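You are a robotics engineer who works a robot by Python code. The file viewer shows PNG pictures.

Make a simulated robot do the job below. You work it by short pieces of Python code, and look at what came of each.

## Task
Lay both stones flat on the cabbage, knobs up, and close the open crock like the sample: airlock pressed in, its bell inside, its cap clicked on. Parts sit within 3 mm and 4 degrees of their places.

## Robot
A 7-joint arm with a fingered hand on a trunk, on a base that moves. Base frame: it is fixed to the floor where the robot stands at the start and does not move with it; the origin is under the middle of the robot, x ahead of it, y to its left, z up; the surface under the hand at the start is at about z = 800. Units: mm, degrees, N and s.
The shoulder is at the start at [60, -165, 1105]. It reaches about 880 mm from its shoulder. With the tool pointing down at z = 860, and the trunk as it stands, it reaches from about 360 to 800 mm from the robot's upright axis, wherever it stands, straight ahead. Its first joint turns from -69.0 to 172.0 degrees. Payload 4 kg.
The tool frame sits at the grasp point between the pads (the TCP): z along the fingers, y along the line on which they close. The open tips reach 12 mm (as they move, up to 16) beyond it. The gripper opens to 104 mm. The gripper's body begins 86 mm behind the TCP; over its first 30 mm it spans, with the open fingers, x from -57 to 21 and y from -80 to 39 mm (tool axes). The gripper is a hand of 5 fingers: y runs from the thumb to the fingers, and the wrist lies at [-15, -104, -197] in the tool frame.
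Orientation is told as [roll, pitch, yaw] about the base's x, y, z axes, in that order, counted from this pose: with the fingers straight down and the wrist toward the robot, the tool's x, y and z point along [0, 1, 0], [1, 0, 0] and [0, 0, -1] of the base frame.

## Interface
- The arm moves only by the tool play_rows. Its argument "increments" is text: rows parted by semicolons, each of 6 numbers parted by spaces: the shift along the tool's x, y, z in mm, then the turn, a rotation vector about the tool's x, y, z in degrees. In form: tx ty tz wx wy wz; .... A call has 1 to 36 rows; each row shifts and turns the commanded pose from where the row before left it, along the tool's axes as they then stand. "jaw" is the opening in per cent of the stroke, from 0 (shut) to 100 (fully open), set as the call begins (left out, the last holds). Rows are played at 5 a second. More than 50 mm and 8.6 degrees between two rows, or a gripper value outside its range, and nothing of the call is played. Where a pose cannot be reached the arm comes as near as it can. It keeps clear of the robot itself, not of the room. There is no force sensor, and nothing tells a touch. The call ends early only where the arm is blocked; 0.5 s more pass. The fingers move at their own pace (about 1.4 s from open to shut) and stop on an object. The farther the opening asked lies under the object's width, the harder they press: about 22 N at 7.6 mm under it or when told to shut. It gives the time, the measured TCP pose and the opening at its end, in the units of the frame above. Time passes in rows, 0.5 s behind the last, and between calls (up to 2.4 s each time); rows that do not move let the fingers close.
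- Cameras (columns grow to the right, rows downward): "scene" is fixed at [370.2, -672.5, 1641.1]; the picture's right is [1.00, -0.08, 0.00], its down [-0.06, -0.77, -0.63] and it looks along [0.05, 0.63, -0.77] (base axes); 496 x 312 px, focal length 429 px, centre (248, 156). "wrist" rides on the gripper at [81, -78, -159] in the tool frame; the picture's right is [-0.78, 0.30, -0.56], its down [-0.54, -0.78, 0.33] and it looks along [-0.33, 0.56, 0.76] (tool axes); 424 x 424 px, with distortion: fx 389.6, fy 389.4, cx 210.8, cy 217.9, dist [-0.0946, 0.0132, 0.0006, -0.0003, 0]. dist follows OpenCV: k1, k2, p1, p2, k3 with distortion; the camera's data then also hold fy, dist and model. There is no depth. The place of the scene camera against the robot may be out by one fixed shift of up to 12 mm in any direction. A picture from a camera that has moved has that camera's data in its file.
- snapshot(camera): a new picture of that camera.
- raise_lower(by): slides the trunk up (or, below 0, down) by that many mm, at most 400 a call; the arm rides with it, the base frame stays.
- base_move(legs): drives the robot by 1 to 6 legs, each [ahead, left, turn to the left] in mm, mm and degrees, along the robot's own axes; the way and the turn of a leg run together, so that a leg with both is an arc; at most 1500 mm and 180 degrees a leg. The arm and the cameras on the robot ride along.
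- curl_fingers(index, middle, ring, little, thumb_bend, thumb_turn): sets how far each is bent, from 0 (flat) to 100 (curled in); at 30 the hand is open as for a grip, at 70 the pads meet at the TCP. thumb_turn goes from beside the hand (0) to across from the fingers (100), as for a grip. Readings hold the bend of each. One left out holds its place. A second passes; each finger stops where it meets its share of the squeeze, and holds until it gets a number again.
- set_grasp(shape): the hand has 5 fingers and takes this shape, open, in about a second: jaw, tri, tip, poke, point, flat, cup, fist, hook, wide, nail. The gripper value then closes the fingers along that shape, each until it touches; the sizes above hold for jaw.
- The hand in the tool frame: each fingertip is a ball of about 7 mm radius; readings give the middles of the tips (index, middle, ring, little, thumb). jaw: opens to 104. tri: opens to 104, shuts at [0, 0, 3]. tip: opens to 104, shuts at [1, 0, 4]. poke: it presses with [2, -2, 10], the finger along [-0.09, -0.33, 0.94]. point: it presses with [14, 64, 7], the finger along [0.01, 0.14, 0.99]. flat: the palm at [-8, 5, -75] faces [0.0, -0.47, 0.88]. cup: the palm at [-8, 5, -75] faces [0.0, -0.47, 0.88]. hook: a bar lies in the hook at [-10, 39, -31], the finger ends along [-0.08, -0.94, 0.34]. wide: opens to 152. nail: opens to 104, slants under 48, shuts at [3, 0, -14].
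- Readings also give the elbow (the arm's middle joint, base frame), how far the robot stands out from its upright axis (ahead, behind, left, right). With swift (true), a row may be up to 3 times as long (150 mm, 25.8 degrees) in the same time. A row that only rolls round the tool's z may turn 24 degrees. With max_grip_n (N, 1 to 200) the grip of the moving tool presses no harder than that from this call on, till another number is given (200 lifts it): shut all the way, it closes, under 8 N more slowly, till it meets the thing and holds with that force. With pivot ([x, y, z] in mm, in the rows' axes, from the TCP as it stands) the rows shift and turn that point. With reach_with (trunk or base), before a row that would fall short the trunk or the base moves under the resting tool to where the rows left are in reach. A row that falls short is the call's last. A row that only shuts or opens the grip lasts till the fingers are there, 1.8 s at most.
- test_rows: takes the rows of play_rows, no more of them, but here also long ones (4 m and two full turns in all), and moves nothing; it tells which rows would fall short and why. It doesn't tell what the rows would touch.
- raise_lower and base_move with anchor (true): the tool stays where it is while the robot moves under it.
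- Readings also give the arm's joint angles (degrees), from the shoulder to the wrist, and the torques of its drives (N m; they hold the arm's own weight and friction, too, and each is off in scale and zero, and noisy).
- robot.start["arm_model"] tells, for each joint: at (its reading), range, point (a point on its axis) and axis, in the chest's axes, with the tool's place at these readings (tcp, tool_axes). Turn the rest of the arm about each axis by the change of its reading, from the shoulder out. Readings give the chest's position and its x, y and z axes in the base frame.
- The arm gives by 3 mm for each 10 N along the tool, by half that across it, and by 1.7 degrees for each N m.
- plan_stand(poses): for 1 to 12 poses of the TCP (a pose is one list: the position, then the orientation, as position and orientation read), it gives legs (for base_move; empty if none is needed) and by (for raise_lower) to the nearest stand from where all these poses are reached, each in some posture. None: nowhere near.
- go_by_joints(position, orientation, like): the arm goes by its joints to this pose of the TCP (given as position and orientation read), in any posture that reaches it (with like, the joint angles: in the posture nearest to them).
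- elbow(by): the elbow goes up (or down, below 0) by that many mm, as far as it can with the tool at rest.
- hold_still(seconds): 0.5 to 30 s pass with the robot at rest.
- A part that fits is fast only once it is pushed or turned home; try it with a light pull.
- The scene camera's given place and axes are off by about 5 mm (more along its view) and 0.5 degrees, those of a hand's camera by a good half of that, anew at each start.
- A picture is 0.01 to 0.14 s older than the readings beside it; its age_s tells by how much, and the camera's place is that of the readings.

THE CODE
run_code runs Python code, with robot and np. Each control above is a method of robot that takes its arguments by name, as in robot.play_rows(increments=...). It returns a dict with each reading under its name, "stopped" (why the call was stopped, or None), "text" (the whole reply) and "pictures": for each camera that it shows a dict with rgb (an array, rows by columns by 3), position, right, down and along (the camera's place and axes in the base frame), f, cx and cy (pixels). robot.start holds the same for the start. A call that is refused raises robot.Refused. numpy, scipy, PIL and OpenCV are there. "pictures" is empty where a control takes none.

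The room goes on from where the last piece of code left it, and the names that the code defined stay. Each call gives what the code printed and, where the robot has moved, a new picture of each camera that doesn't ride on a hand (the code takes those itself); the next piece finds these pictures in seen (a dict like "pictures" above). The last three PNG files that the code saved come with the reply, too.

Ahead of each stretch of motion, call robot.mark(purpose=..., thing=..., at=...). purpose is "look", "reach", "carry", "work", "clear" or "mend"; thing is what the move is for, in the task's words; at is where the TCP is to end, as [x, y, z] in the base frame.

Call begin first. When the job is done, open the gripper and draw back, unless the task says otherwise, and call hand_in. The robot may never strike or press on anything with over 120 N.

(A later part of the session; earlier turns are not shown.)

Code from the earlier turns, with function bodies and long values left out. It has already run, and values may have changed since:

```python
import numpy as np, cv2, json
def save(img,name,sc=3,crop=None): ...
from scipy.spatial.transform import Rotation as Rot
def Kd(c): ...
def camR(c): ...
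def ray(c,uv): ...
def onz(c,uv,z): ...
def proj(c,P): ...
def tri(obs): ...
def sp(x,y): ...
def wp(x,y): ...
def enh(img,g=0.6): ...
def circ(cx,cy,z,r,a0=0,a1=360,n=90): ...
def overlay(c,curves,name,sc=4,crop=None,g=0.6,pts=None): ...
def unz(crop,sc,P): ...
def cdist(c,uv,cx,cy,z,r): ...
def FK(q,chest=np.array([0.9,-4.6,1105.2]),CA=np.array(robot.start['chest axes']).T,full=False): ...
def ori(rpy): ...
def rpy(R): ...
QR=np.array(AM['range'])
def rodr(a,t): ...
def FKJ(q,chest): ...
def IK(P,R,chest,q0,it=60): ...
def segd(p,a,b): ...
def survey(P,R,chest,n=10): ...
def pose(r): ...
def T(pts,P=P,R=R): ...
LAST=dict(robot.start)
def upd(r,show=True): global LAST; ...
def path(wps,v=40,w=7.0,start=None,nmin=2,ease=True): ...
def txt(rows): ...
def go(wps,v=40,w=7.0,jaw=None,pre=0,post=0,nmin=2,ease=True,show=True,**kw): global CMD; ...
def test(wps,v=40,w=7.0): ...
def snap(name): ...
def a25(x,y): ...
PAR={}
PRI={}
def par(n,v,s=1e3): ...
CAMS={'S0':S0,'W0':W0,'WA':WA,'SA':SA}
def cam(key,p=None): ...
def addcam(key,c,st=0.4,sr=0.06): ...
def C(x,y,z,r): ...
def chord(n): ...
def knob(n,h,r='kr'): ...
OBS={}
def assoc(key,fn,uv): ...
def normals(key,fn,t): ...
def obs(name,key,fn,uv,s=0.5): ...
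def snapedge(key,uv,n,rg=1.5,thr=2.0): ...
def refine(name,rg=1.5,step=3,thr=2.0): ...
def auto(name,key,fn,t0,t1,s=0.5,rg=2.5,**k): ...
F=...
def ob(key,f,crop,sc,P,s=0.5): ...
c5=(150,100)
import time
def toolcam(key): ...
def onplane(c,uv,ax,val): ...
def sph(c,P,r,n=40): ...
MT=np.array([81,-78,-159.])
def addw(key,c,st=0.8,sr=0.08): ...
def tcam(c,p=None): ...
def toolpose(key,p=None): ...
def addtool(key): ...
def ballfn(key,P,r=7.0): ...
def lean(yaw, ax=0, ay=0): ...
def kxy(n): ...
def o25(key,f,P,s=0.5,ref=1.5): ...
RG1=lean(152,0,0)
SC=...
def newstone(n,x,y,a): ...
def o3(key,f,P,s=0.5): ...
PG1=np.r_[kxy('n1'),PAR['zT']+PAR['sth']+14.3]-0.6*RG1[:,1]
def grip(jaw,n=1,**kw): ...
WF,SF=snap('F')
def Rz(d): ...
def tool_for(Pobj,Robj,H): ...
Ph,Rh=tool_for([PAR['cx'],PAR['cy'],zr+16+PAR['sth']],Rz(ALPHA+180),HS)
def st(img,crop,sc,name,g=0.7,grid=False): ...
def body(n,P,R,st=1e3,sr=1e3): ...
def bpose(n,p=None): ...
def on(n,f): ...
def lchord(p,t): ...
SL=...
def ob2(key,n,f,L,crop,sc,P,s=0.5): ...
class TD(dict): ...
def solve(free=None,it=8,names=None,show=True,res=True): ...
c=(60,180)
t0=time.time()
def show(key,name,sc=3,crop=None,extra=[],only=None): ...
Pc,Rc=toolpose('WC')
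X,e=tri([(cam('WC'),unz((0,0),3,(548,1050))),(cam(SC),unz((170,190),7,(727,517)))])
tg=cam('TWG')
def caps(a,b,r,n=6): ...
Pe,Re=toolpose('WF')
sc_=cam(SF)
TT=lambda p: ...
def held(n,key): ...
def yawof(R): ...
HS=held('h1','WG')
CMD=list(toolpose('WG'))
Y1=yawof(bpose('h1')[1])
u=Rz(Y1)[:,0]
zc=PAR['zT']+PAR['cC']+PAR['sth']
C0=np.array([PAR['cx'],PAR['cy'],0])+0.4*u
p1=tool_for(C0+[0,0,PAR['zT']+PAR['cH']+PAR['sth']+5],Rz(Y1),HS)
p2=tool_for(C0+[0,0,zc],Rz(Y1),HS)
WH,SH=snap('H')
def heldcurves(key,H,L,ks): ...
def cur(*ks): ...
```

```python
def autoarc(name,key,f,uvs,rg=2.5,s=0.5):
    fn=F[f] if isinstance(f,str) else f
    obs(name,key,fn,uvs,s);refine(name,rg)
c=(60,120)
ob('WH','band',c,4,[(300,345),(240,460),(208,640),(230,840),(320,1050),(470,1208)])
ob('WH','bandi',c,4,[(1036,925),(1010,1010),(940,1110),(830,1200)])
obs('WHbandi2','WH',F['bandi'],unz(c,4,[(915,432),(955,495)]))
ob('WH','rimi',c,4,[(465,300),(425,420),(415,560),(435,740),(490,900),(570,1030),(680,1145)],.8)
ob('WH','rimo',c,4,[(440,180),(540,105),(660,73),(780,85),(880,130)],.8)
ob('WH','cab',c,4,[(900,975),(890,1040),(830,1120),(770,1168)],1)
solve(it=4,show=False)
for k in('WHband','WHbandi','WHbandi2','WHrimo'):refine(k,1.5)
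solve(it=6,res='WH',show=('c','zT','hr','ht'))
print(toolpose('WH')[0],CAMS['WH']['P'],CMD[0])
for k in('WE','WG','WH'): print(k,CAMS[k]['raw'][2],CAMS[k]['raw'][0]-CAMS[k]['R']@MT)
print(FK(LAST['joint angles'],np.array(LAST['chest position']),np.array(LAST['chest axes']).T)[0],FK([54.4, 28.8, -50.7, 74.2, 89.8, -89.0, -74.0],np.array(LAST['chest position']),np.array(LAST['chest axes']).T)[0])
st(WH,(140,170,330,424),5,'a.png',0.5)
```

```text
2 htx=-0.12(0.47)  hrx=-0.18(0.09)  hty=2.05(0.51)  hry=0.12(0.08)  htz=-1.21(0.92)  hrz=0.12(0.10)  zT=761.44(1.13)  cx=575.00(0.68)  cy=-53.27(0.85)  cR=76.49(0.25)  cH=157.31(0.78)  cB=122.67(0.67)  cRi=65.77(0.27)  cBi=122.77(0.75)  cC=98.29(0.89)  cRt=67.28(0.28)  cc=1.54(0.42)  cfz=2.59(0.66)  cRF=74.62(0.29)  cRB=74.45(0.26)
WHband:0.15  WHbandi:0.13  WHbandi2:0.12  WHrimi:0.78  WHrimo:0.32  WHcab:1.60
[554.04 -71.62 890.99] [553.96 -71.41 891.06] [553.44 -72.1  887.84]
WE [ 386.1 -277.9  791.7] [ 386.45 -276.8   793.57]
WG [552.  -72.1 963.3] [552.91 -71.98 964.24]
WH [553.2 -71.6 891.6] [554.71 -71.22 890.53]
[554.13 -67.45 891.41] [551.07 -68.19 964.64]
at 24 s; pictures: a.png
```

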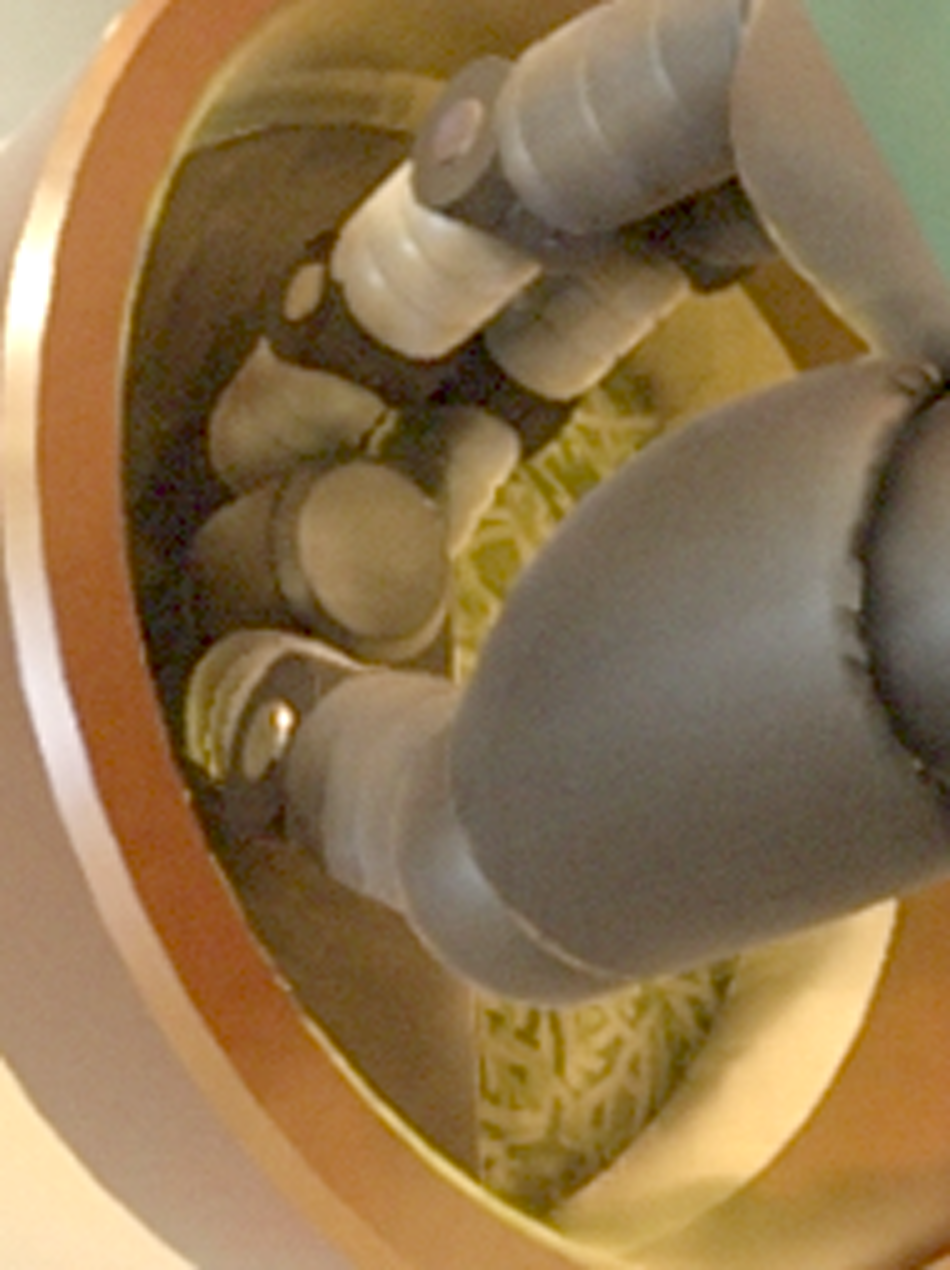

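```python
def fk(): return FK(LAST['joint angles'],np.array(LAST['chest position']),np.array(LAST['chest axes']).T)[0]
z0=fk()
go([(CMD[0]+[0,0,-2.5],CMD[1])],nmin=1,ease=False)
print(fk()-z0)
WI,SI=snap('I')
print(np.abs(WI['rgb'].astype(float)-WH['rgb']).mean())
st(WI,(140,170,330,424),5,'a.png',0.5)
```

```text
stopped None | pos [553.5, -71.6, 891.4] ori [-0.5, -2.4, 108.4] w 12.9 | q [49.8, 26.0, -51.5, 64.5, 89.7, -83.6, -84.8] elbow [307.3, -299.4, 1102.6] chest [2.6, -3.2, 1296.1]
   tips [[9.6, 11.8, 4.6], [-7.3, 12.6, 3.8], [-25.3, -3.9, -65.3], [-36.5, -5.9, -70.2], [0.3, -14.4, 2.0]] bend [66.0, 65.0, 100.0, 100.0, 64.0, 100.0] tq [14.76, 0.45, 3.54, 1.65, 0.06, 0.28, -0.11]
   err [0.06 0.5  6.06] [-0.01 -0.42  0.23]
[-1.03 -1.12 -0.66]
2.3502951821526046
at 24 s; pictures: scene, a.png
```

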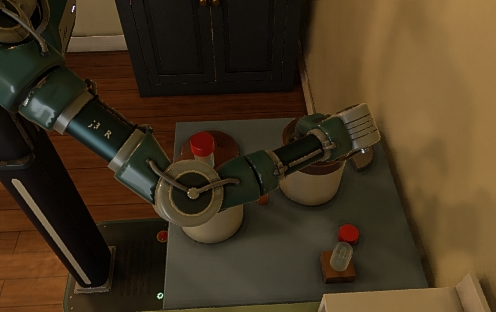

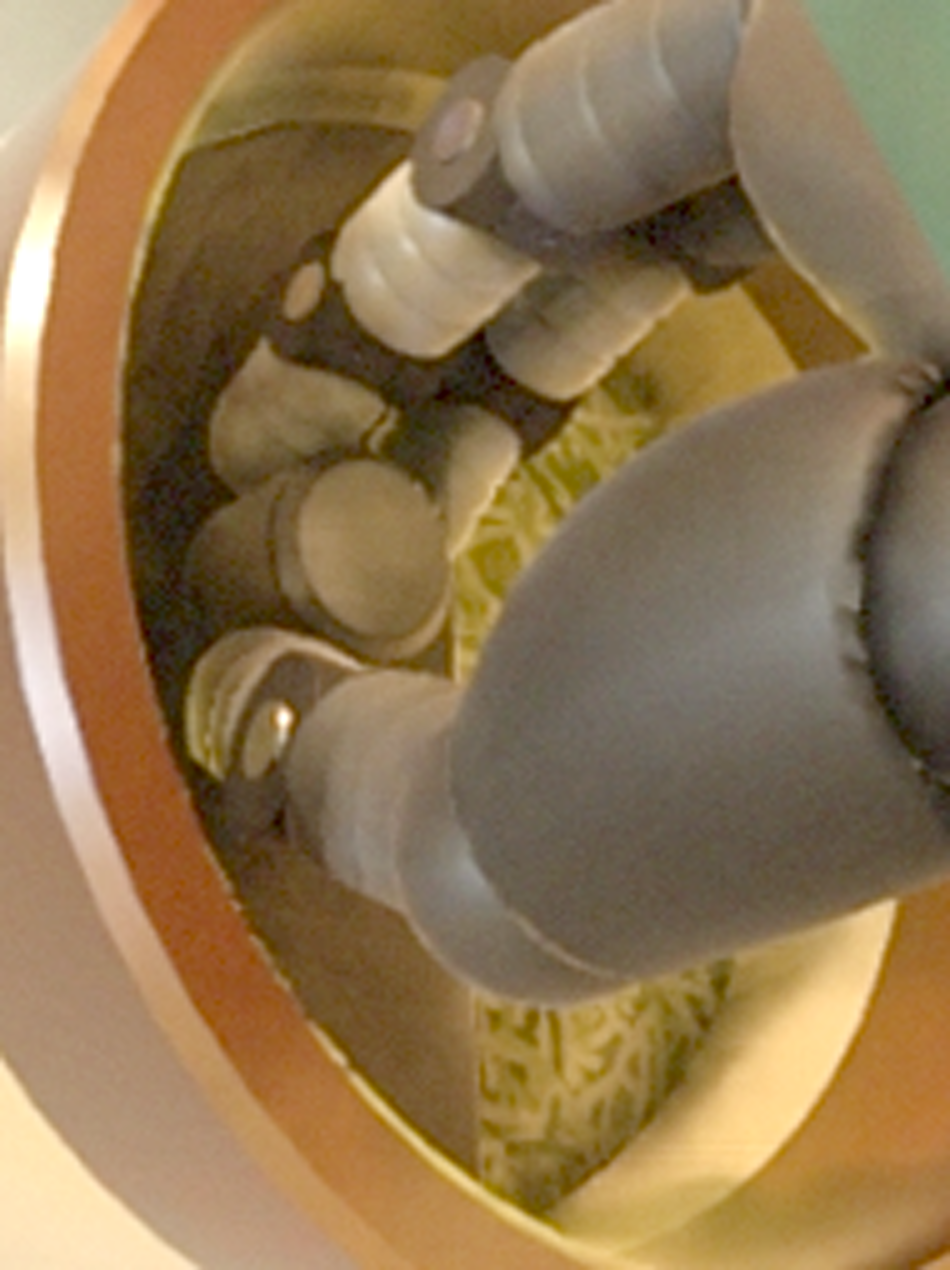

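```python
robot.mark(purpose='clear',thing='near stone',at=[556,-68,965])
Rk=CMD[1];P_=CMD[0].copy()
go([(P_+[0,0,4.5],Rk)],jaw=27,nmin=2,ease=False,post=1)
go([(P_+[0,0,30],Rk),(P_+[5,6,85],Rk)],v=20)
WJ,SJ=snap('J');addw('WJ',WJ)
body('q1',C0+[0,0,877.4],Rz(Y1))
def bcur(n,L,ks): return [on(n,L[k])(PAR,np.linspace(*L[k].tr,70)) for k in ks]
overlay(cam('WJ'),bcur('q1',SL,('top','ch','kt2'))+cur('rimi','rimo'),'a.png',4,(20,170,320,424))
# how the arm picks its elbow: compare with a least-motion rule
def simpath(q,chest,pp,rr,k=0.0,qref=None,sub=3):
    q=np.array(q,float);out=[]
    p0,R0_,_,_=FKJ(q,chest);off=p0-pp[0];Roff=R0_@rr[0].T
    for p,R in zip(pp[1:],rr[1:]):
        for s in range(sub):
            P,Rt,pts,J=FKJ(q,chest);e=np.r_[p+off-P,Rot.from_matrix(Roff@R@Rt.T).as_rotvec()*200]
            Ji=J.T@np.linalg.inv(J@J.T+10*np.eye(6));q=q+np.degrees(Ji@e)/(sub-s)
        P,Rt,pts,J=FKJ(q,chest);out.append((q.copy(),pts,P,Rt))
    return out
chs=np.array([2,-4,1295.3])
_,pp,rr=path([((355,-360,1060),ori([0,0,70]))],start=[np.array([303.5,-424.9,1121.2]),ori([0,0,0])])
print(simpath([-20.5,45,63.5,132.1,71.6,-103.2,0.2],chs,pp,rr)[-1][0],[-13.2,59.4,32.3,112.4,99.6,-96.6,-55.8])
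_,pp,rr=path([((416,-286,930),lean(128,4)),((423.7,-274,850),lean(148,5))],start=[np.array([355,-360,1060]),ori([0,0,70])])
print(simpath([-13.2,59.4,32.3,112.4,99.6,-96.6,-55.8],chs,pp,rr)[-1][0],[32.7,47.4,-43.1,82.9,81.9,-103.2,-124.4])
_,pp,rr=path([((410,-270,890),lean(147)),((478,-205,966),lean(130)),(Ph,Rh)],start=[PG1,RG1])
print(simpath([28.1,45.7,-45.6,77.2,80,-100.7,-133.4],chs,pp,rr)[-1][0],[54.4,28.8,-50.7,74.2,89.8,-89,-74])
```

```text
stopped None | pos [553.4, -71.2, 892.1] ori [-0.5, -2.4, 108.4] w 26.0 | q [49.8, 26.1, -51.4, 64.7, 89.8, -83.6, -84.6] elbow [307.3, -299.4, 1102.6] chest [3.1, -3.0, 1296.0]
   tips [[9.4, 21.2, 4.5], [-8.6, 21.1, 4.1], [-25.1, -5.9, -62.5], [-36.5, -7.1, -68.0], [0.1, -20.4, 3.2]] bend [59.0, 59.0, 100.0, 100.0, 60.0, 100.0] tq [16.15, 1.71, 4.68, 3.03, 0.41, -0.07, 0.08]
   err [-0.04  0.9   2.26] [-0.01 -0.42  0.23]
stopped None | pos [558.4, -64.8, 970.4] ori [-0.4, -2.5, 108.4] w 28.7 | q [55.3, 28.1, -50.4, 71.5, 92.6, -88.6, -76.2] elbow [321.2, -314.4, 1130.7] chest [3.1, -2.6, 1297.0]
   tips [[9.4, 21.2, 4.5], [-8.6, 21.1, 4.1], [-24.9, -7.1, -54.6], [-35.9, -8.0, -60.3], [-0.5, -23.2, 3.8]] bend [59.0, 59.0, 95.0, 96.0, 58.0, 100.0] tq [17.98, 0.06, 5.63, 2.59, 0.79, 0.17, 0.07]
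   err [-0.04  1.3   0.06] [ 0.05 -0.29  0.23]
[  -9.88   56.48   32.03  112.     97.56 -100.04  -55.67] [-13.2, 59.4, 32.3, 112.4, 99.6, -96.6, -55.8]
[  28.98   43.51  -35.15   82.83   76.01 -108.13 -125.06] [32.7, 47.4, -43.1, 82.9, 81.9, -103.2, -124.4]
[ 49.98  24.31 -40.06  73.3   81.6  -95.62 -75.42] [54.4, 28.8, -50.7, 74.2, 89.8, -89, -74]
at 27 s; pictures: scene, a.png
```

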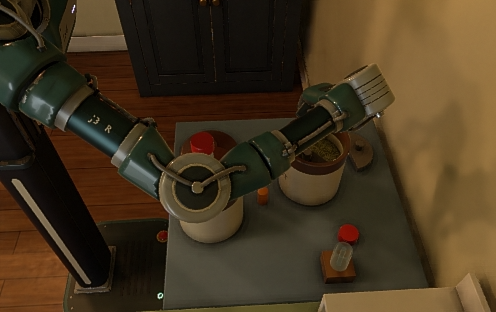

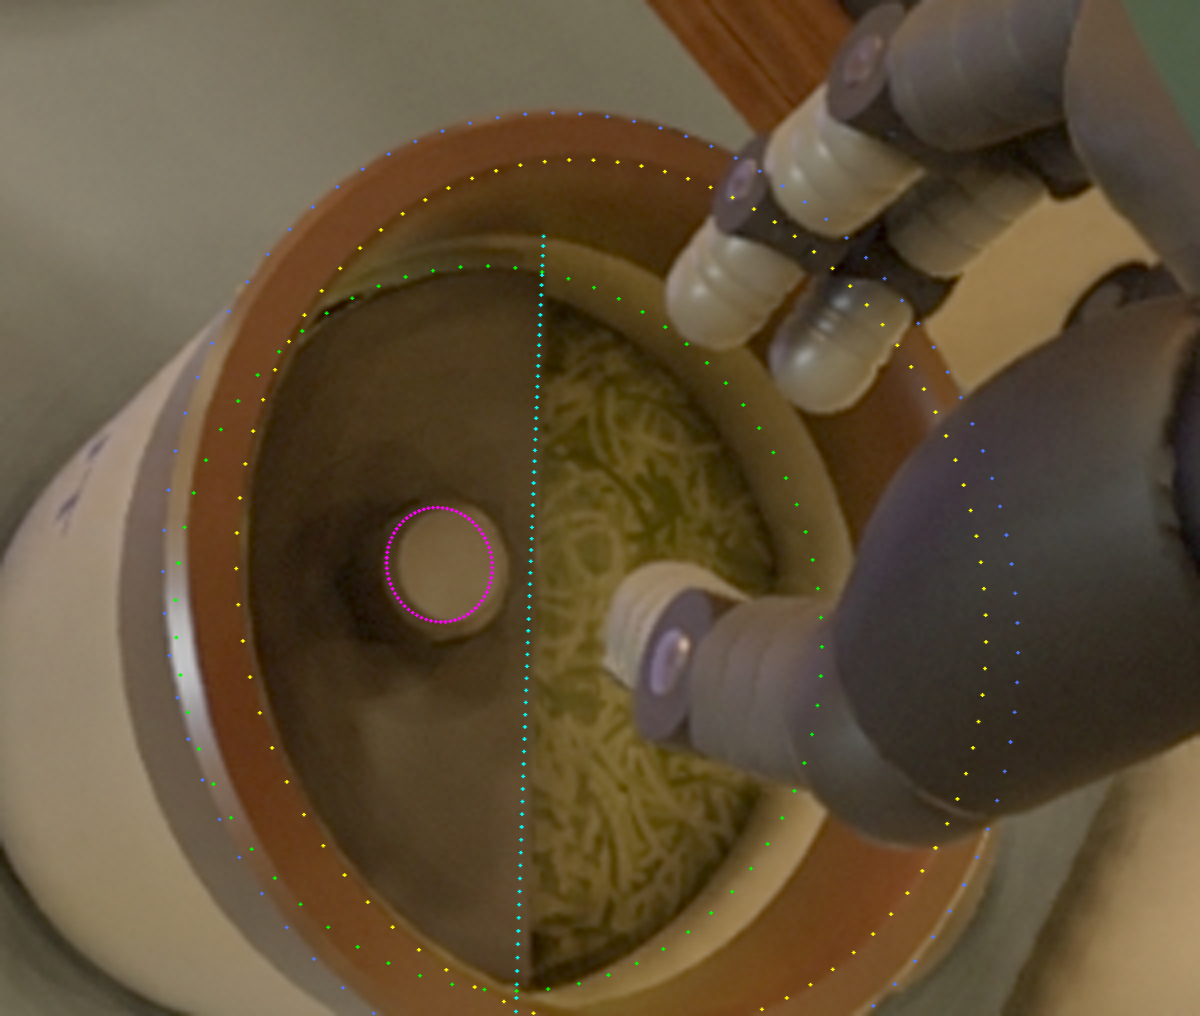

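```python
c=(20,170)
ob2('WJ','q1','top',SL,c,4,[(335,300),(400,278),(470,267),(535,268)],.8)
ob2('WJ','q1','ch',SL,c,4,[(543,300),(540,450),(537,600),(533,800),(530,970)])
ob2('WJ','q1','kt2',SL,c,4,[(398,560),(415,520),(450,508),(490,530),(502,575),(485,612),(450,622),(412,602)])
ob('WJ','band',c,4,[(165,420),(128,520),(120,650),(150,800),(230,930),(310,1005)])
ob('WJ','bandi',c,4,[(560,238),(620,255),(670,280)])
obs('WJbandi2','WJ',F['bandi'],unz(c,4,[(800,430),(830,490),(850,545)]));obs('WJbandi3','WJ',F['bandi'],unz(c,4,[(820,830),(760,905),(670,970),(590,998)]))
ob('WJ','rimo',c,4,[(310,205),(400,147),(510,114),(620,114),(720,147)],.8)
PRI['q1rx']=(0,1.5);PRI['q1ry']=(0,1.5)
for n,v in dict(lx=335,ly=62,lH=14,lkR=21,lkH=45,lgR=12,lgH=47,lhR=6,lkb=24,lkRb=19).items(): par(n,v)
PRI['lgH']=(47,30)
F.update(lid=C('lx','ly','zT+lH','mLR'),lk=C('lx','ly','zT+lkH','lkR'),lg=C('lx','ly','zT+lgH','lgR'),lh=C('lx','ly','zT+lgH','lhR'),lkb=C('lx','ly','zT+lkb','lkRb'))
c=(0,10)
ob('WG','lid',c,8,[(20,80),(150,80),(330,125),(500,210),(650,340),(760,490),(815,680),(790,850),(720,940)])
obs('WGlid2','WG',F['lid'],unz(c,8,[(600,1020),(450,1070),(300,1075),(150,1045),(20,1000)]),1)
ob('WG','lk',c,8,[(107,400),(130,320),(220,283),(330,300),(420,365),(465,450),(440,535),(340,570),(230,545),(140,480)])
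ob('WG','lg',c,8,[(182,390),(205,345),(270,328),(345,355),(392,420)])
ob('WG','lh',c,8,[(238,395),(255,367),(290,360),(335,382),(352,420),(325,450),(275,440)])
ob('S0','lid',c5,5,[(160,238),(185,200),(320,152),(380,172),(425,205),(445,245)])
ob('WA','lid',(0,0),6,[(255,165),(310,92),(420,60),(540,78),(640,118),(690,155)])
solve(it=6,show=False)
for k in OBS:
    if k.startswith('WJ') or k in('WGlid','WGlk','WGlh','WGlg','WAlid'): refine(k,1.2)
solve(it=6,res=('WJ','WGl','S0l','WAl'),show=('c','zT','q','l','s2','mL'))
P,R=bpose('q1');print(P,R[:,2],yawof(R))
# collision model
def obst():
    zT=PAR['zT'];return {'crock':(PAR['cx'],PAR['cy'],76.5,zT+158),'sample':(PAR['mx'],PAR['my'],76.5,zT+172),'scap':(PAR['mx'],PAR['my'],22,zT+267),'airl':(597,-285,30,870)}
def dcyl(p,cy):
    d=np.hypot(p[...,0]-cy[0],p[...,1]-cy[1])-cy[2];h=p[...,2]-cy[3]
    return np.where((d>0)&(h>0),np.hypot(d,h),np.maximum(d,h))
HB=[([x,y,z],r) for x in(-42,-17,8) for y,z,r in((22,-80,16),(-5,-95,17),(-30,-108,19))]+[([-15,-50,-127],42),([-15,-71,-153],46),([-15,-104,-197],62),([-15-30,-104,-197],50),([15,-104,-197],50),([81,-80,-168],27),([50,-70,-160],18),([0,-36,-43],11),([0,-38,-70],17),([-28,22,-28],10),([-45,18,-42],10),([-48,20,-65],11),([9,38,-31],9),([-9,46,-31],9)]
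HBP=np.array([h[0] for h in HB],float);HBR=np.array([h[1] for h in HB],float)
def clear(sim,ob_=None):
    best={}
    for i,(q,pts,P,Rt) in enumerate(sim):
        t=np.linspace(0,1,9)[:,None]
        S={'upper':(pts[1]+t*(pts[3]-pts[1]),55),'elbow':(pts[3][None],68),'fore':(pts[3]+t*(pts[5]-pts[3]),48),'hand':(HBP@Rt.T+P,HBR)}
        for n,(pp_,r) in S.items():
            for m,cy in (ob_ or obst()).items():
                d=(dcyl(pp_,cy)-r).min()
                if d<best.get((n,m),(1e9,))[0]: best[n,m]=(round(float(d)),i)
    mq=min(np.minimum(s[0]-QR[:,0],QR[:,1]-s[0]).min() for s in sim)
    return sorted([(v[0],k[0],k[1],v[1]) for k,v in best.items()])[:3],'jm %.0f'%mq,'q',sim[-1][0].round(),'elb',sim[-1][1][3].round()
K2=kxy('s2');print(K2)
for B in(150,220,300,380):
  for dz in (-60,):
    ch=np.array(LAST['chest position'])+[0,B,dz];P0=CMD[0]+[0,B,dz]
    _,pp,rr=path([((650,(P0[1]+K2[1])/2,900),lean(20)),(np.r_[K2,860],lean(-55,-6)),(np.r_[K2,791],lean(-55,-6))],start=[P0,CMD[1]])
    s=simpath(LAST['joint angles'],ch,pp,rr);print(B,dz,clear(s),s[-1][2])
```

```text
3 zT=761.58(1.12)  cx=574.96(0.61)  cy=-53.27(0.78)  cR=76.46(0.23)  cH=157.44(0.76)  cB=122.81(0.65)  cRi=65.76(0.22)  cBi=122.89(0.72)  cC=98.46(0.87)  cRt=67.26(0.26)  mL=162.24(0.75)  mLR=75.87(0.22)  s2x=691.70(1.08)  s2y=26.26(1.27)  s2a=7.94(1.08)  cc=1.55(0.41)  cfz=2.73(0.65)  cRF=74.63(0.27)  cRB=74.44(0.24)  q1x=575.26(0.70)  q1y=-55.45(1.45)  q1z=881.02(2.16)  q1rx=-2.20(0.60)  q1ry=0.55(0.33)  q1rz=-0.13(0.34)  lx=330.07(0.76)  ly=54.64(1.05)  lH=8.06(0.99)  lkR=20.99(0.12)  lkH=34.71(0.98)  lgR=11.98(0.24)  lgH=37.78(1.01)  lhR=-6.73(0.17)
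WJq1top:0.69  WJq1ch:0.75  WJq1kt2:0.50  WJband:0.11  WJbandi:0.10  WJbandi2:0.09  WJbandi3:0.08  WJrimo:0.16  WGlid:0.52  WGlid2:0.82  WGlk:0.18  WGlg:0.25  WGlh:0.14  S0lid:0.45  WAlid:0.15
[575.26 -55.45 881.02] [0.01 0.04 1.  ] -141.05692550544566
[719.49  30.14]
150 -60 ([(-61, 'elbow', 'scap', 18), (-48, 'upper', 'scap', 18), (-41, 'fore', 'scap', 18)], 'jm 23', 'q', array([ 54.,  -0., -49.,  34.,  -6., -76.,  90.]), 'elb', array([ 347.,    3., 1050.])) [719.33  34.22 793.94]
220 -60 ([(-38, 'elbow', 'scap', 15), (-25, 'upper', 'scap', 15), (-18, 'fore', 'scap', 15)], 'jm 28', 'q', array([ 52.,   8., -47.,  42.,  -4., -75.,  86.]), 'elb', array([ 337.,   22., 1038.])) [719.35  34.23 793.93]
300 -60 ([(7, 'elbow', 'scap', 11), (20, 'upper', 'scap', 11), (27, 'fore', 'scap', 11)], 'jm 28', 'q', array([ 51.,  16., -44.,  44.,  -1., -70.,  81.]), 'elb', array([ 327.,   56., 1038.])) [719.35  34.24 793.92]
380 -60 ([(32, 'hand', 'crock', 26), (66, 'elbow', 'scap', 12), (75, 'fore', 'crock', 27)], 'jm 28', 'q', array([ 51.,  22., -42.,  40.,   3., -63.,  76.]), 'elb', array([ 321.,  103., 1047.])) [719.35  34.25 793.93]
at 27 s; pictures: none, as the robot has not moved
```

```python
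def simseq(q,ch,P,R,steps,verbose=True):
    q=np.array(q,float);ch=np.array(ch,float);P=np.array(P,float)
    for s_ in steps:
        if s_[0]=='go':
            _,pp,rr=path(s_[1],start=[P,R]);s=simpath(q,ch,pp,rr);P,R=pp[-1],rr[-1]
        else:
            d=np.array(s_[1],float);s=[]
            for f in np.linspace(0,1,13)[1:]:
                if s_[0]=='ride': Pn,Rt,pts,J=FKJ(q,ch+f*d);s.append((q,pts,Pn,Rt))
                else:
                    o=simpath(s[-1][0] if s else q,ch+f*d,[P+d/12,P],[R,R])[-1];s.append(o)
            ch=ch+d
            if s_[0]=='ride': P=P+d
        q=s[-1][0]
        if verbose: print('  ',s_[0],clear(s))
    return q,ch,P,R
R2=lean(-55,-6);Rp=lean(-24,-6);Pp=np.array([597,-35,891.]);LID=np.array([PAR['lx'],PAR['ly'],0]);CC=np.array([PAR['cx'],PAR['cy'],0])
for B in(300,350):
  tail=[('ride',[0,0,-50]),('go',[(np.r_[K2,791],R2)]),('go',[(np.r_[K2+[5,5],900],R2),((690,15,968),lean(-48,-6)),(Pp+[0,0,75],Rp)]),('go',[(Pp,Rp)]),('go',[(Pp+[0,0,80],Rp),((470,30,950),lean(-10)),(LID+[0,0,860],lean(0)),(LID+[0,0,790],lean(0))]),('go',[(LID+[0,10,880],lean(0)),((440,20,975),lean(0)),(CC+[0,0,975],lean(0)),(CC+[0,0,945],lean(0))])]
  print('A',B)
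  simseq(LAST['joint angles'],LAST['chest position'],CMD[0],CMD[1],[('ride',[0,B,0]),('go',[((660,120,965),lean(20)),(np.r_[K2,900],R2)])]+tail)
  print('B',B)
  simseq(LAST['joint angles'],LAST['chest position'],CMD[0],CMD[1],[('go',[((690,10,1000),lean(-10))]),('anchor',[0,B,0]),('go',[(np.r_[K2,900],R2)])]+tail)
```

```text
A 300
   ride ([(36, 'elbow', 'scap', 7), (49, 'upper', 'scap', 7), (56, 'fore', 'scap', 7)], 'jm 26', 'q', array([ 55.,  28., -50.,  72.,  93., -89., -76.]), 'elb', array([ 322.,  -10., 1132.]))
   go ([(46, 'elbow', 'scap', 16), (46, 'hand', 'crock', 25), (59, 'upper', 'scap', 16)], 'jm 28', 'q', array([ 51.,  19., -43.,  53.,   1., -78.,  79.]), 'elb', array([ 326.,   38., 1105.]))
   ride ([(35, 'hand', 'crock', 11), (85, 'elbow', 'scap', 11), (87, 'elbow', 'sample', 11)], 'jm 37', 'q', array([ 51.,  19., -43.,  53.,   1., -78.,  79.]), 'elb', array([ 326.,   38., 1055.]))
   go ([(32, 'hand', 'crock', 1), (69, 'fore', 'crock', 3), (88, 'elbow', 'sample', 0)], 'jm 38', 'q', array([ 51.,  15., -45.,  42.,  -1., -69.,  82.]), 'elb', array([ 328.,   60., 1048.]))
   go ([(11, 'elbow', 'scap', 7), (24, 'upper', 'scap', 7), (31, 'fore', 'scap', 7)], 'jm 23', 'q', array([ 34.,  54., -31., 103.,  28., -77.,  53.]), 'elb', array([ 194., -131., 1083.]))
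   go ([(-5, 'hand', 'crock', 3), (14, 'fore', 'scap', 3), (60, 'elbow', 'scap', 0)], 'jm 40', 'q', array([ 28.,  51., -33.,  98.,  22., -68.,  56.]), 'elb', array([ 181., -121., 1059.]))
   go ([(12, 'hand', 'crock', 0), (19, 'fore', 'scap', 0), (58, 'elbow', 'scap', 2)], 'jm 2', 'q', array([-15.,  72., -37., 130.,  -1., -50.,  77.]), 'elb', array([  48., -184., 1132.]))
   go ([(46, 'fore', 'scap', 13), (47, 'hand', 'crock', 13), (61, 'hand', 'sample', 0)], 'jm -1', 'q', array([ 29.,  60., -26.,  98.,  52., -64.,  21.]), 'elb', array([ 164., -154., 1101.]))
B 300
   go ([(42, 'elbow', 'scap', 18), (55, 'upper', 'scap', 18), (62, 'fore', 'scap', 18)], 'jm 28', 'q', array([ 58.,   9., -53.,  71.,  18., -83.,  54.]), 'elb', array([ 356., -198., 1128.]))
   anchor ([(26, 'elbow', 'scap', 4), (39, 'upper', 'scap', 4), (46, 'fore', 'scap', 4)], 'jm 32', 'q', array([ 51.,  40., -40.,  77.,  37., -70.,  31.]), 'elb', array([ 280.,  -73., 1140.]))
   go ([(46, 'hand', 'crock', 8), (51, 'elbow', 'scap', 2), (64, 'upper', 'scap', 2)], 'jm 37', 'q', array([ 52.,  20., -45.,  53.,   2., -78.,  79.]), 'elb', array([ 326.,   36., 1107.]))
   ride ([(34, 'hand', 'crock', 11), (82, 'elbow', 'scap', 11), (87, 'elbow', 'sample', 11)], 'jm 37', 'q', array([ 52.,  20., -45.,  53.,   2., -78.,  79.]), 'elb', array([ 326.,   36., 1057.]))
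   go ([(32, 'hand', 'crock', 3), (69, 'fore', 'crock', 3), (86, 'elbow', 'scap', 0)], 'jm 39', 'q', array([ 51.,  16., -46.,  42.,  -0., -69.,  83.]), 'elb', array([ 328.,   58., 1048.]))
   go ([(12, 'elbow', 'scap', 7), (25, 'upper', 'scap', 7), (32, 'fore', 'scap', 7)], 'jm 23', 'q', array([ 35.,  55., -32., 103.,  29., -77.,  54.]), 'elb', array([ 194., -135., 1088.]))
   go ([(-5, 'hand', 'crock', 3), (15, 'fore', 'scap', 3), (62, 'elbow', 'scap', 0)], 'jm 41', 'q', array([ 29.,  52., -35.,  98.,  23., -68.,  57.]), 'elb', array([ 182., -125., 1064.]))
   go ([(13, 'hand', 'crock', 0), (21, 'fore', 'scap', 0), (58, 'hand', 'sample', 14)], 'jm 2', 'q', array([-12.,  74., -41., 130.,  -2., -50.,  79.]), 'elb', array([  55., -186., 1138.]))
   go ([(47, 'hand', 'crock', 13), (49, 'fore', 'scap', 13), (61, 'hand', 'sample', 0)], 'jm -1', 'q', array([ 30.,  61., -27.,  98.,  52., -63.,  22.]), 'elb', array([ 163., -156., 1106.]))
A 350
   ride ([(36, 'elbow', 'scap', 5), (49, 'upper', 'scap', 5), (56, 'fore', 'scap', 5)], 'jm 26', 'q', array([ 55.,  28., -50.,  72.,  93., -89., -76.]), 'elb', array([ 322.,   40., 1132.]))
   go ([(46, 'hand', 'crock', 25), (74, 'elbow', 'scap', 15), (87, 'upper', 'scap', 15)], 'jm 27', 'q', array([ 52.,  23., -42.,  52.,   4., -74.,  76.]), 'elb', array([ 320.,   64., 1111.]))
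   ride ([(35, 'hand', 'crock', 10), (105, 'fore', 'crock', 11), (109, 'elbow', 'sample', 11)], 'jm 41', 'q', array([ 52.,  23., -42.,  52.,   4., -74.,  76.]), 'elb', array([ 320.,   64., 1061.]))
   go ([(32, 'hand', 'crock', 1), (73, 'fore', 'crock', 3), (110, 'elbow', 'sample', 0)], 'jm 38', 'q', array([ 51.,  19., -44.,  40.,   1., -65.,  79.]), 'elb', array([ 324.,   88., 1053.]))
   go ([(34, 'hand', 'crock', 0), (44, 'elbow', 'scap', 7), (57, 'upper', 'scap', 7)], 'jm 28', 'q', array([ 33.,  59., -29.,  99.,  33., -71.,  49.]), 'elb', array([ 177.,  -99., 1102.]))
   go ([(-5, 'hand', 'crock', 3), (38, 'fore', 'scap', 3), (85, 'elbow', 'scap', 2)], 'jm 46', 'q', array([ 27.,  56., -32.,  94.,  27., -62.,  52.]), 'elb', array([ 169.,  -88., 1077.]))
   go ([(12, 'hand', 'crock', 0), (43, 'fore', 'scap', 0), (58, 'hand', 'sample', 14)], 'jm 6', 'q', array([ -7.,  84., -49., 126.,  -5., -41.,  90.]), 'elb', array([  69., -149., 1193.]))
   go ([(47, 'hand', 'crock', 13), (61, 'hand', 'sample', 0), (102, 'fore', 'sample', 0)], 'jm -2', 'q', array([-50., 140.,  -6.,  92.,  88.,   5.,  52.]), 'elb', array([ 275.,  -32., 1398.]))
B 350
   go ([(42, 'elbow', 'scap', 18), (55, 'upper', 'scap', 18), (62, 'fore', 'scap', 18)], 'jm 28', 'q', array([ 58.,   9., -53.,  71.,  18., -83.,  54.]), 'elb', array([ 356., -198., 1128.]))
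   anchor ([(26, 'elbow', 'scap', 3), (39, 'upper', 'scap', 3), (46, 'fore', 'scap', 3)], 'jm 32', 'q', array([ 51.,  44., -38.,  73.,  42., -67.,  25.]), 'elb', array([ 270.,  -39., 1148.]))
   go ([(46, 'hand', 'crock', 8), (79, 'elbow', 'scap', 2), (92, 'upper', 'scap', 2)], 'jm 41', 'q', array([ 51.,  24., -43.,  52.,   4., -74.,  76.]), 'elb', array([ 319.,   63., 1111.]))
   ride ([(34, 'hand', 'crock', 11), (105, 'fore', 'crock', 11), (108, 'elbow', 'sample', 11)], 'jm 41', 'q', array([ 51.,  24., -43.,  52.,   4., -74.,  76.]), 'elb', array([ 319.,   63., 1061.]))
   go ([(32, 'hand', 'crock', 3), (73, 'fore', 'crock', 3), (109, 'elbow', 'sample', 0)], 'jm 39', 'q', array([ 51.,  20., -44.,  41.,   1., -65.,  79.]), 'elb', array([ 323.,   86., 1052.]))
   go ([(34, 'hand', 'crock', 0), (44, 'elbow', 'scap', 7), (57, 'upper', 'scap', 7)], 'jm 28', 'q', array([ 33.,  59., -30.,  99.,  34., -70.,  50.]), 'elb', array([ 176., -101., 1104.]))
   go ([(-4, 'hand', 'crock', 3), (39, 'fore', 'scap', 3), (86, 'elbow', 'scap', 2)], 'jm 46', 'q', array([ 27.,  56., -32.,  94.,  27., -62.,  52.]), 'elb', array([ 168.,  -90., 1079.]))
   go ([(13, 'hand', 'crock', 0), (44, 'fore', 'scap', 0), (58, 'hand', 'sample', 14)], 'jm 6', 'q', array([ -6.,  84., -50., 126.,  -6., -41.,  90.]), 'elb', array([  70., -150., 1195.]))
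   go ([(48, 'hand', 'crock', 13), (61, 'hand', 'sample', 0), (103, 'fore', 'sample', 0)], 'jm 3', 'q', array([-50., 137.,  -3.,  92.,  90.,   1.,  47.]), 'elb', array([ 265.,  -46., 1393.]))
at 27 s; pictures: none, as the robot has not moved
```

```python
print('cabinet foot',onz(cam('S0'),np.array([141,96.]),0),onz(cam('S0'),np.array([292,91.]),0),'wall foot',onz(cam('S0'),np.array([308,112.]),0))
wps=[((610,-35,1000),lean(70)),((695,15,1005),lean(-15,-3))]
simseq(LAST['joint angles'],LAST['chest position'],CMD[0],CMD[1],[('go',wps),('anchor',[0,350,0])])
rows,_,_=path(wps,w=8)
t=robot.test_rows(increments=txt(rows))['text'];print(len(rows),t)
if 'every row is in reach' in t:
    robot.mark(purpose='reach',thing='far stone',at=[720,30,791])
    go(wps,w=8,jaw=42)
    WK,SK=snap('K');addw('WK',WK)
    overlay(cam('WK'),cur('s2','s2c','k2t','rimo','foot'),'a.png',2.5);save(enh(SK),'b.png',3)
```

```text
cabinet foot [ -80.46 1130.51    0.  ] [ 761.2  1105.85    0.  ] wall foot [823.23 934.58   0.  ]
   go ([(40, 'elbow', 'scap', 19), (53, 'upper', 'scap', 19), (60, 'fore', 'scap', 19)], 'jm 28', 'q', array([ 58.,   7., -54.,  71.,  13., -85.,  60.]), 'elb', array([ 358., -188., 1129.]))
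   anchor ([(25, 'elbow', 'scap', 3), (38, 'upper', 'scap', 3), (45, 'fore', 'scap', 3)], 'jm 31', 'q', array([ 51.,  44., -39.,  76.,  36., -67.,  33.]), 'elb', array([ 269.,  -38., 1147.]))
18 every row is in reach
fingertips at the last pose, as now bent (base frame): [[717.0, 19.0, 1003.0], [713.0, 1.0, 1003.0], [678.0, -6.0, 1060.0], [673.0, -16.0, 1066.0], [672.0, 21.0, 1001.0]]
stopped None | pos [694.1, 14.7, 1007.2] ori [0.2, -3.2, -15.0] w 41.7 | q [58.8, 7.4, -54.4, 71.5, 14.0, -84.9, 60.2] elbow [354.6, -192.0, 1128.2] chest [3.5, -1.5, 1296.0]
   tips [[8.9, 29.1, 4.5], [-8.6, 28.8, 5.1], [-24.9, -7.1, -54.6], [-35.9, -8.0, -60.3], [0.4, -29.2, 3.3]] bend [53.0, 53.0, 95.0, 96.0, 55.0, 100.0] tq [18.6, -2.13, 5.0, 3.9, -0.49, 0.41, 0.0]
   err [-0.9 -0.3  2.2] [ 0.14 -0.24  0.01]
at 31 s; pictures: scene, a.png, b.png
```

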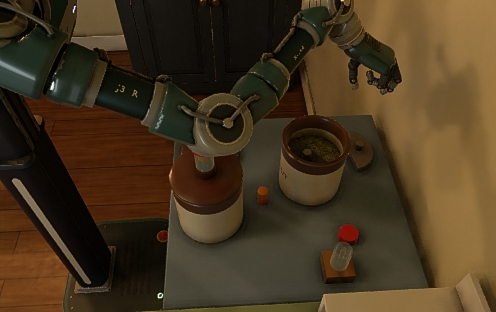

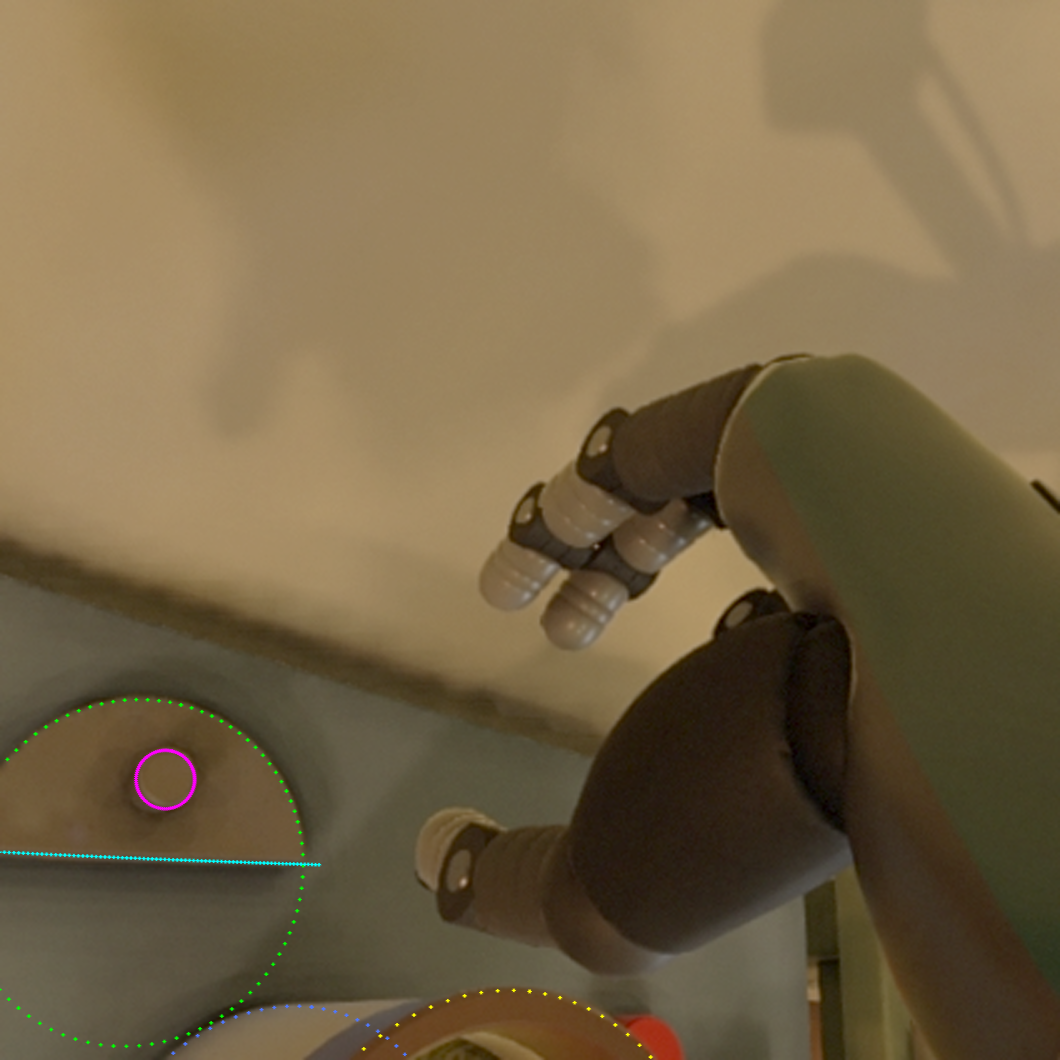

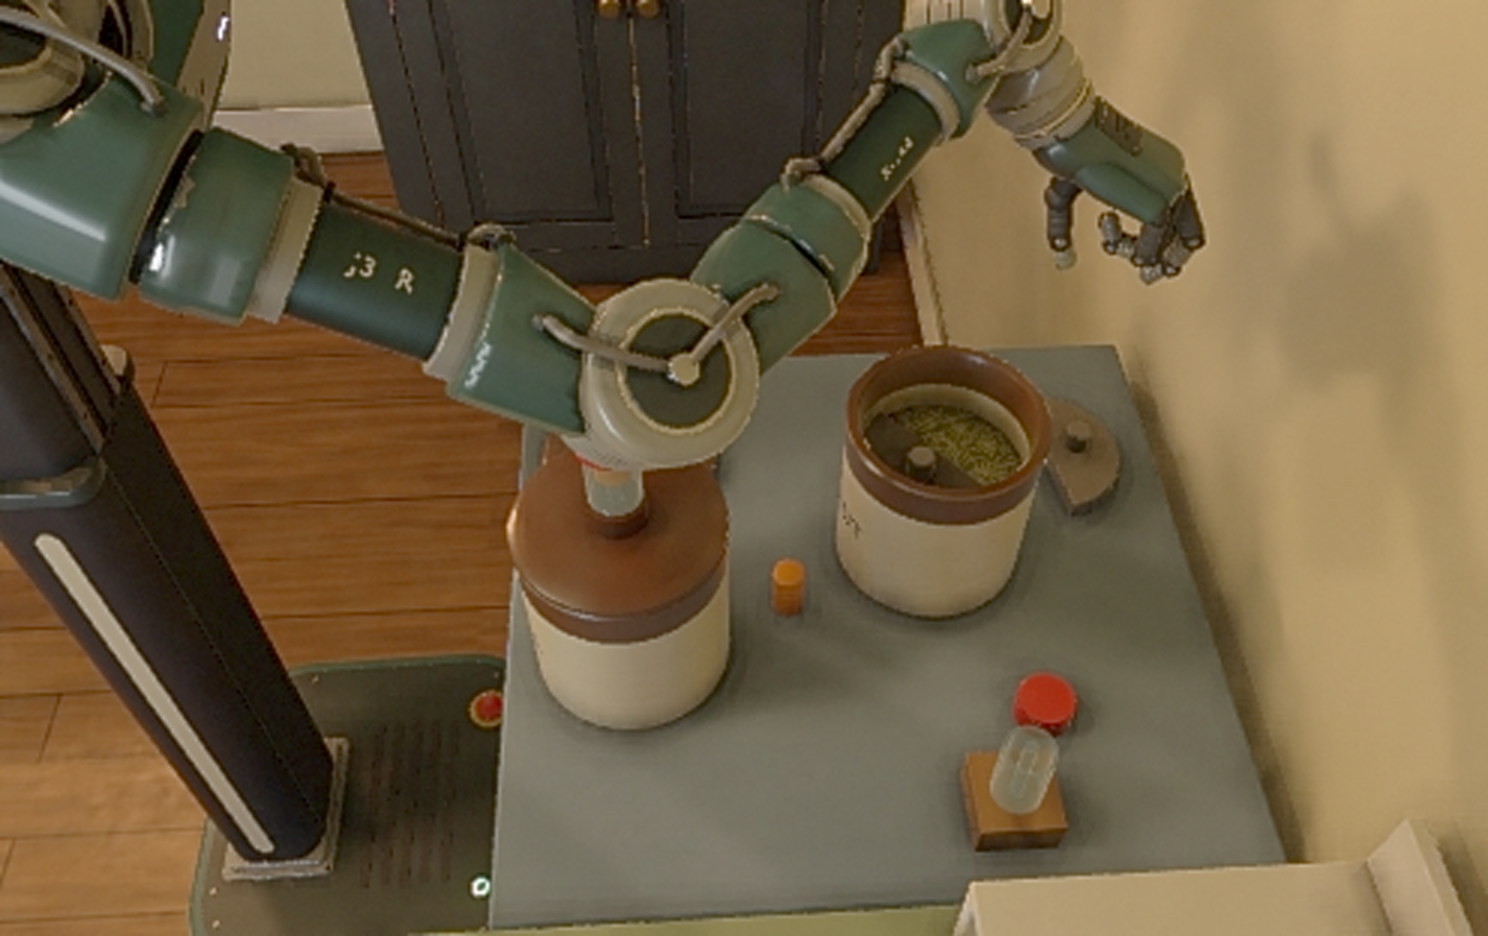

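```python
r=robot.base_move(legs=[[-3,350,0]],anchor=True);upd(r);print(r['text'])
WL,SL_=snap('L');addw('WL',WL,2,0.2)
overlay(cam('WL'),cur('s2','s2c','k2t','rimo','foot'),'a.png',2.5)
```

```text
stopped None | pos [695.6, 17.2, 1004.8] ori [0.2, -3.1, -14.9] w 41.7 | q [51.1, 42.9, -39.1, 74.8, 36.2, -66.8, 33.0] elbow [266.9, -33.6, 1144.7] chest [1.7, 346.5, 1295.9]
   tips [[8.9, 29.1, 4.5], [-8.6, 28.8, 5.1], [-24.9, -7.1, -54.6], [-35.9, -8.0, -60.3], [0.4, -29.2, 3.3]] bend [53.0, 53.0, 95.0, 96.0, 55.0, 100.0] tq [17.45, 4.16, 6.06, 3.32, -0.39, 0.49, 0.08]
t: 38.8
position: [695.6, 17.2, 1004.8]
orientation: [0.2, -3.1, -14.9]
gripper_width: 41.7
shape: tri
bend: [53.0, 53.0, 95.0, 96.0, 55.0, 100.0]
fingertips: [[8.9, 29.1, 4.5], [-8.6, 28.8, 5.1], [-24.9, -7.1, -54.6], [-35.9, -8.0, -60.3], [0.4, -29.2, 3.3]]
joint angles: [51.1, 42.9, -39.1, 74.8, 36.2, -66.8, 33.0]
joint torques: [17.45, 4.16, 6.06, 3.32, -0.39, 0.49, 0.08]
elbow: [266.9, -33.6, 1144.7]
trunk travel left (down, up): [-790.0, 120.0]
robot x, y, heading: [-2.6, 350.8, -0.1]
stands out: [758.0, 240.0, 240.0, 469.0]
chest position: [1.7, 346.5, 1295.9]
chest axes: [[1.0, -0.0001, -0.0029], [0.0001, 1.0, 0.0033], [0.0029, -0.0033, 1.0]]
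at 39 s; pictures: scene, a.png
```

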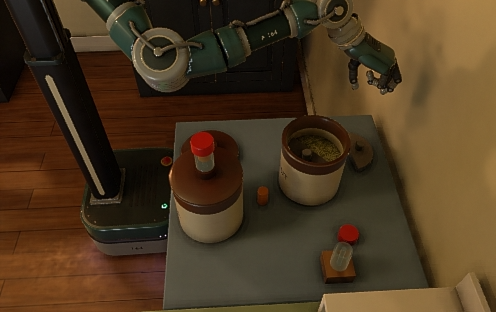

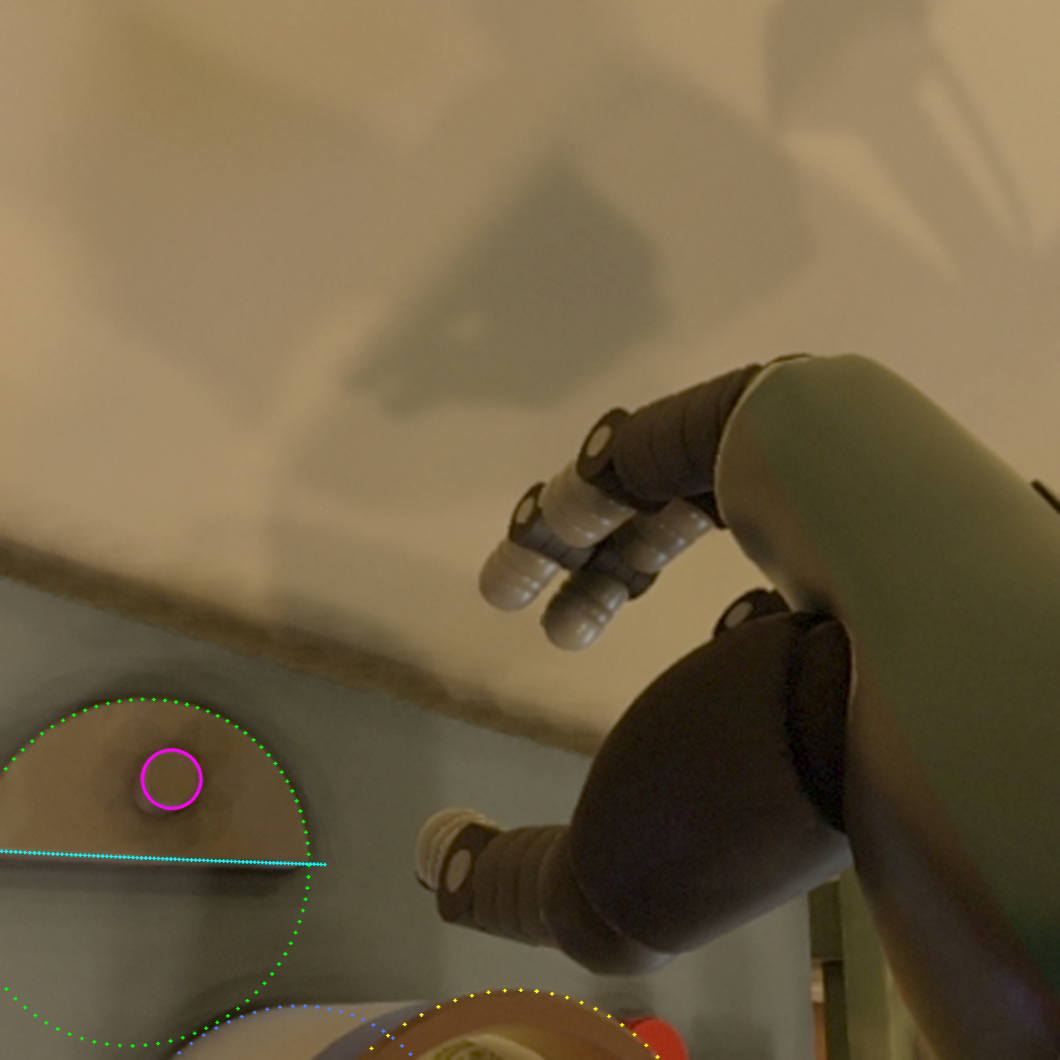

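```python
def vis(key,fn,t0,t1):
    return proj(cam(key),fn(PAR,np.linspace(t0,t1,5)))
F['s2']=C('s2x','s2y','zT+sth-0.8','sRb')
for key in('WK','WL'):
    auto(key+'s2',key,F['s2'],-70,55,rg=2.5);auto(key+'s2c',key,F['s2c'],-55,50,rg=2.0,s=.8)
    t=assoc(key,F['rimo'],np.array([a25(420,1012),a25(620,1025)]));t=np.degrees(np.unwrap(np.radians(t)));auto(key+'rimo',key,F['rimo'],t[0],t[1],s=.8)
solve(it=6,res=('WK','WL'),show=('zT','s2'))
K2=kxy('s2');print(K2,toolpose('WL')[0])
CMD=list(toolpose('WL'))
upd(robot.raise_lower(by=-50));CMD[0]=CMD[0]+[0,0,-50]
R2=lean(-54,-5)
wps=[(np.r_[K2+[-2,0],890],lean(-45,-4.5)),(np.r_[K2,832],R2)]
simseq(LAST['joint angles'],LAST['chest position'],CMD[0],CMD[1],[('go',wps),('go',[(np.r_[K2,790],R2)])])
rows,_,_=path(wps,v=28,w=6)
t=robot.test_rows(increments=txt(rows))['text'];print(len(rows),t)
if 'every row is in reach' in t:
    go(wps,v=28,w=6)
    WM,SM=snap('M');addw('WM',WM)
    overlay(cam('WM'),cur('s2','s2c','k2t','rimo','foot'),'a.png',3)
```

```text
4 zT=763.57(0.93)  s2x=690.68(0.69)  s2y=25.68(0.67)  s2a=7.92(0.23)
WKs2:0.33  WKs2c:0.65  WKrimo:0.59  WLs2:0.23  WLs2c:0.61  WLrimo:0.63
[718.24  29.52] [ 694.25   16.93 1006.59]
stopped None | pos [694.9, 16.8, 955.4] ori [0.2, -3.2, -14.9] w 41.7 | q [51.4, 43.0, -39.5, 74.8, 36.4, -66.7, 33.1] elbow [270.7, -35.3, 1095.5] chest [0.4, 347.6, 1244.3]
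   tips [[8.9, 29.1, 4.5], [-8.6, 28.8, 5.1], [-24.9, -7.1, -54.6], [-35.9, -8.0, -60.3], [0.4, -29.2, 3.3]] bend [53.0, 53.0, 95.0, 96.0, 55.0, 100.0] tq [16.05, 3.83, 5.72, 2.98, -0.37, 0.68, 0.01]
   go ([(32, 'hand', 'crock', 7), (46, 'elbow', 'scap', 0), (59, 'upper', 'scap', 0)], 'jm 41', 'q', array([ 53.,  23., -45.,  48.,   6., -71.,  76.]), 'elb', array([ 321.,   68., 1061.]))
   go ([(32, 'hand', 'crock', 3), (70, 'fore', 'crock', 3), (112, 'elbow', 'sample', 0)], 'jm 37', 'q', array([ 52.,  20., -46.,  39.,   4., -64.,  78.]), 'elb', array([ 325.,   87., 1056.]))
10 every row is in reach
fingertips at the last pose, as now bent (base frame): [[743.0, 11.0, 830.0], [729.0, 0.0, 830.0], [692.0, 24.0, 886.0], [681.0, 20.0, 892.0], [702.0, 53.0, 826.0]]
stopped None | pos [719.2, 29.1, 831.4] ori [0.0, -4.9, -54.1] w 41.7 | q [52.0, 22.6, -42.9, 47.8, 5.0, -70.9, 74.7] elbow [320.9, 68.5, 1061.3] chest [1.1, 349.1, 1244.9]
   tips [[8.9, 29.1, 4.5], [-8.6, 28.8, 5.1], [-24.9, -7.1, -54.6], [-35.9, -8.0, -60.3], [0.4, -29.2, 3.3]] bend [53.0, 53.0, 95.0, 96.0, 55.0, 100.0] tq [18.89, 2.29, 2.9, 3.68, -0.59, 0.19, -0.01]
   err [ 0.96 -0.42 -0.6 ] [ 0.08  0.06 -0.1 ]
at 43 s; pictures: scene, a.png
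```

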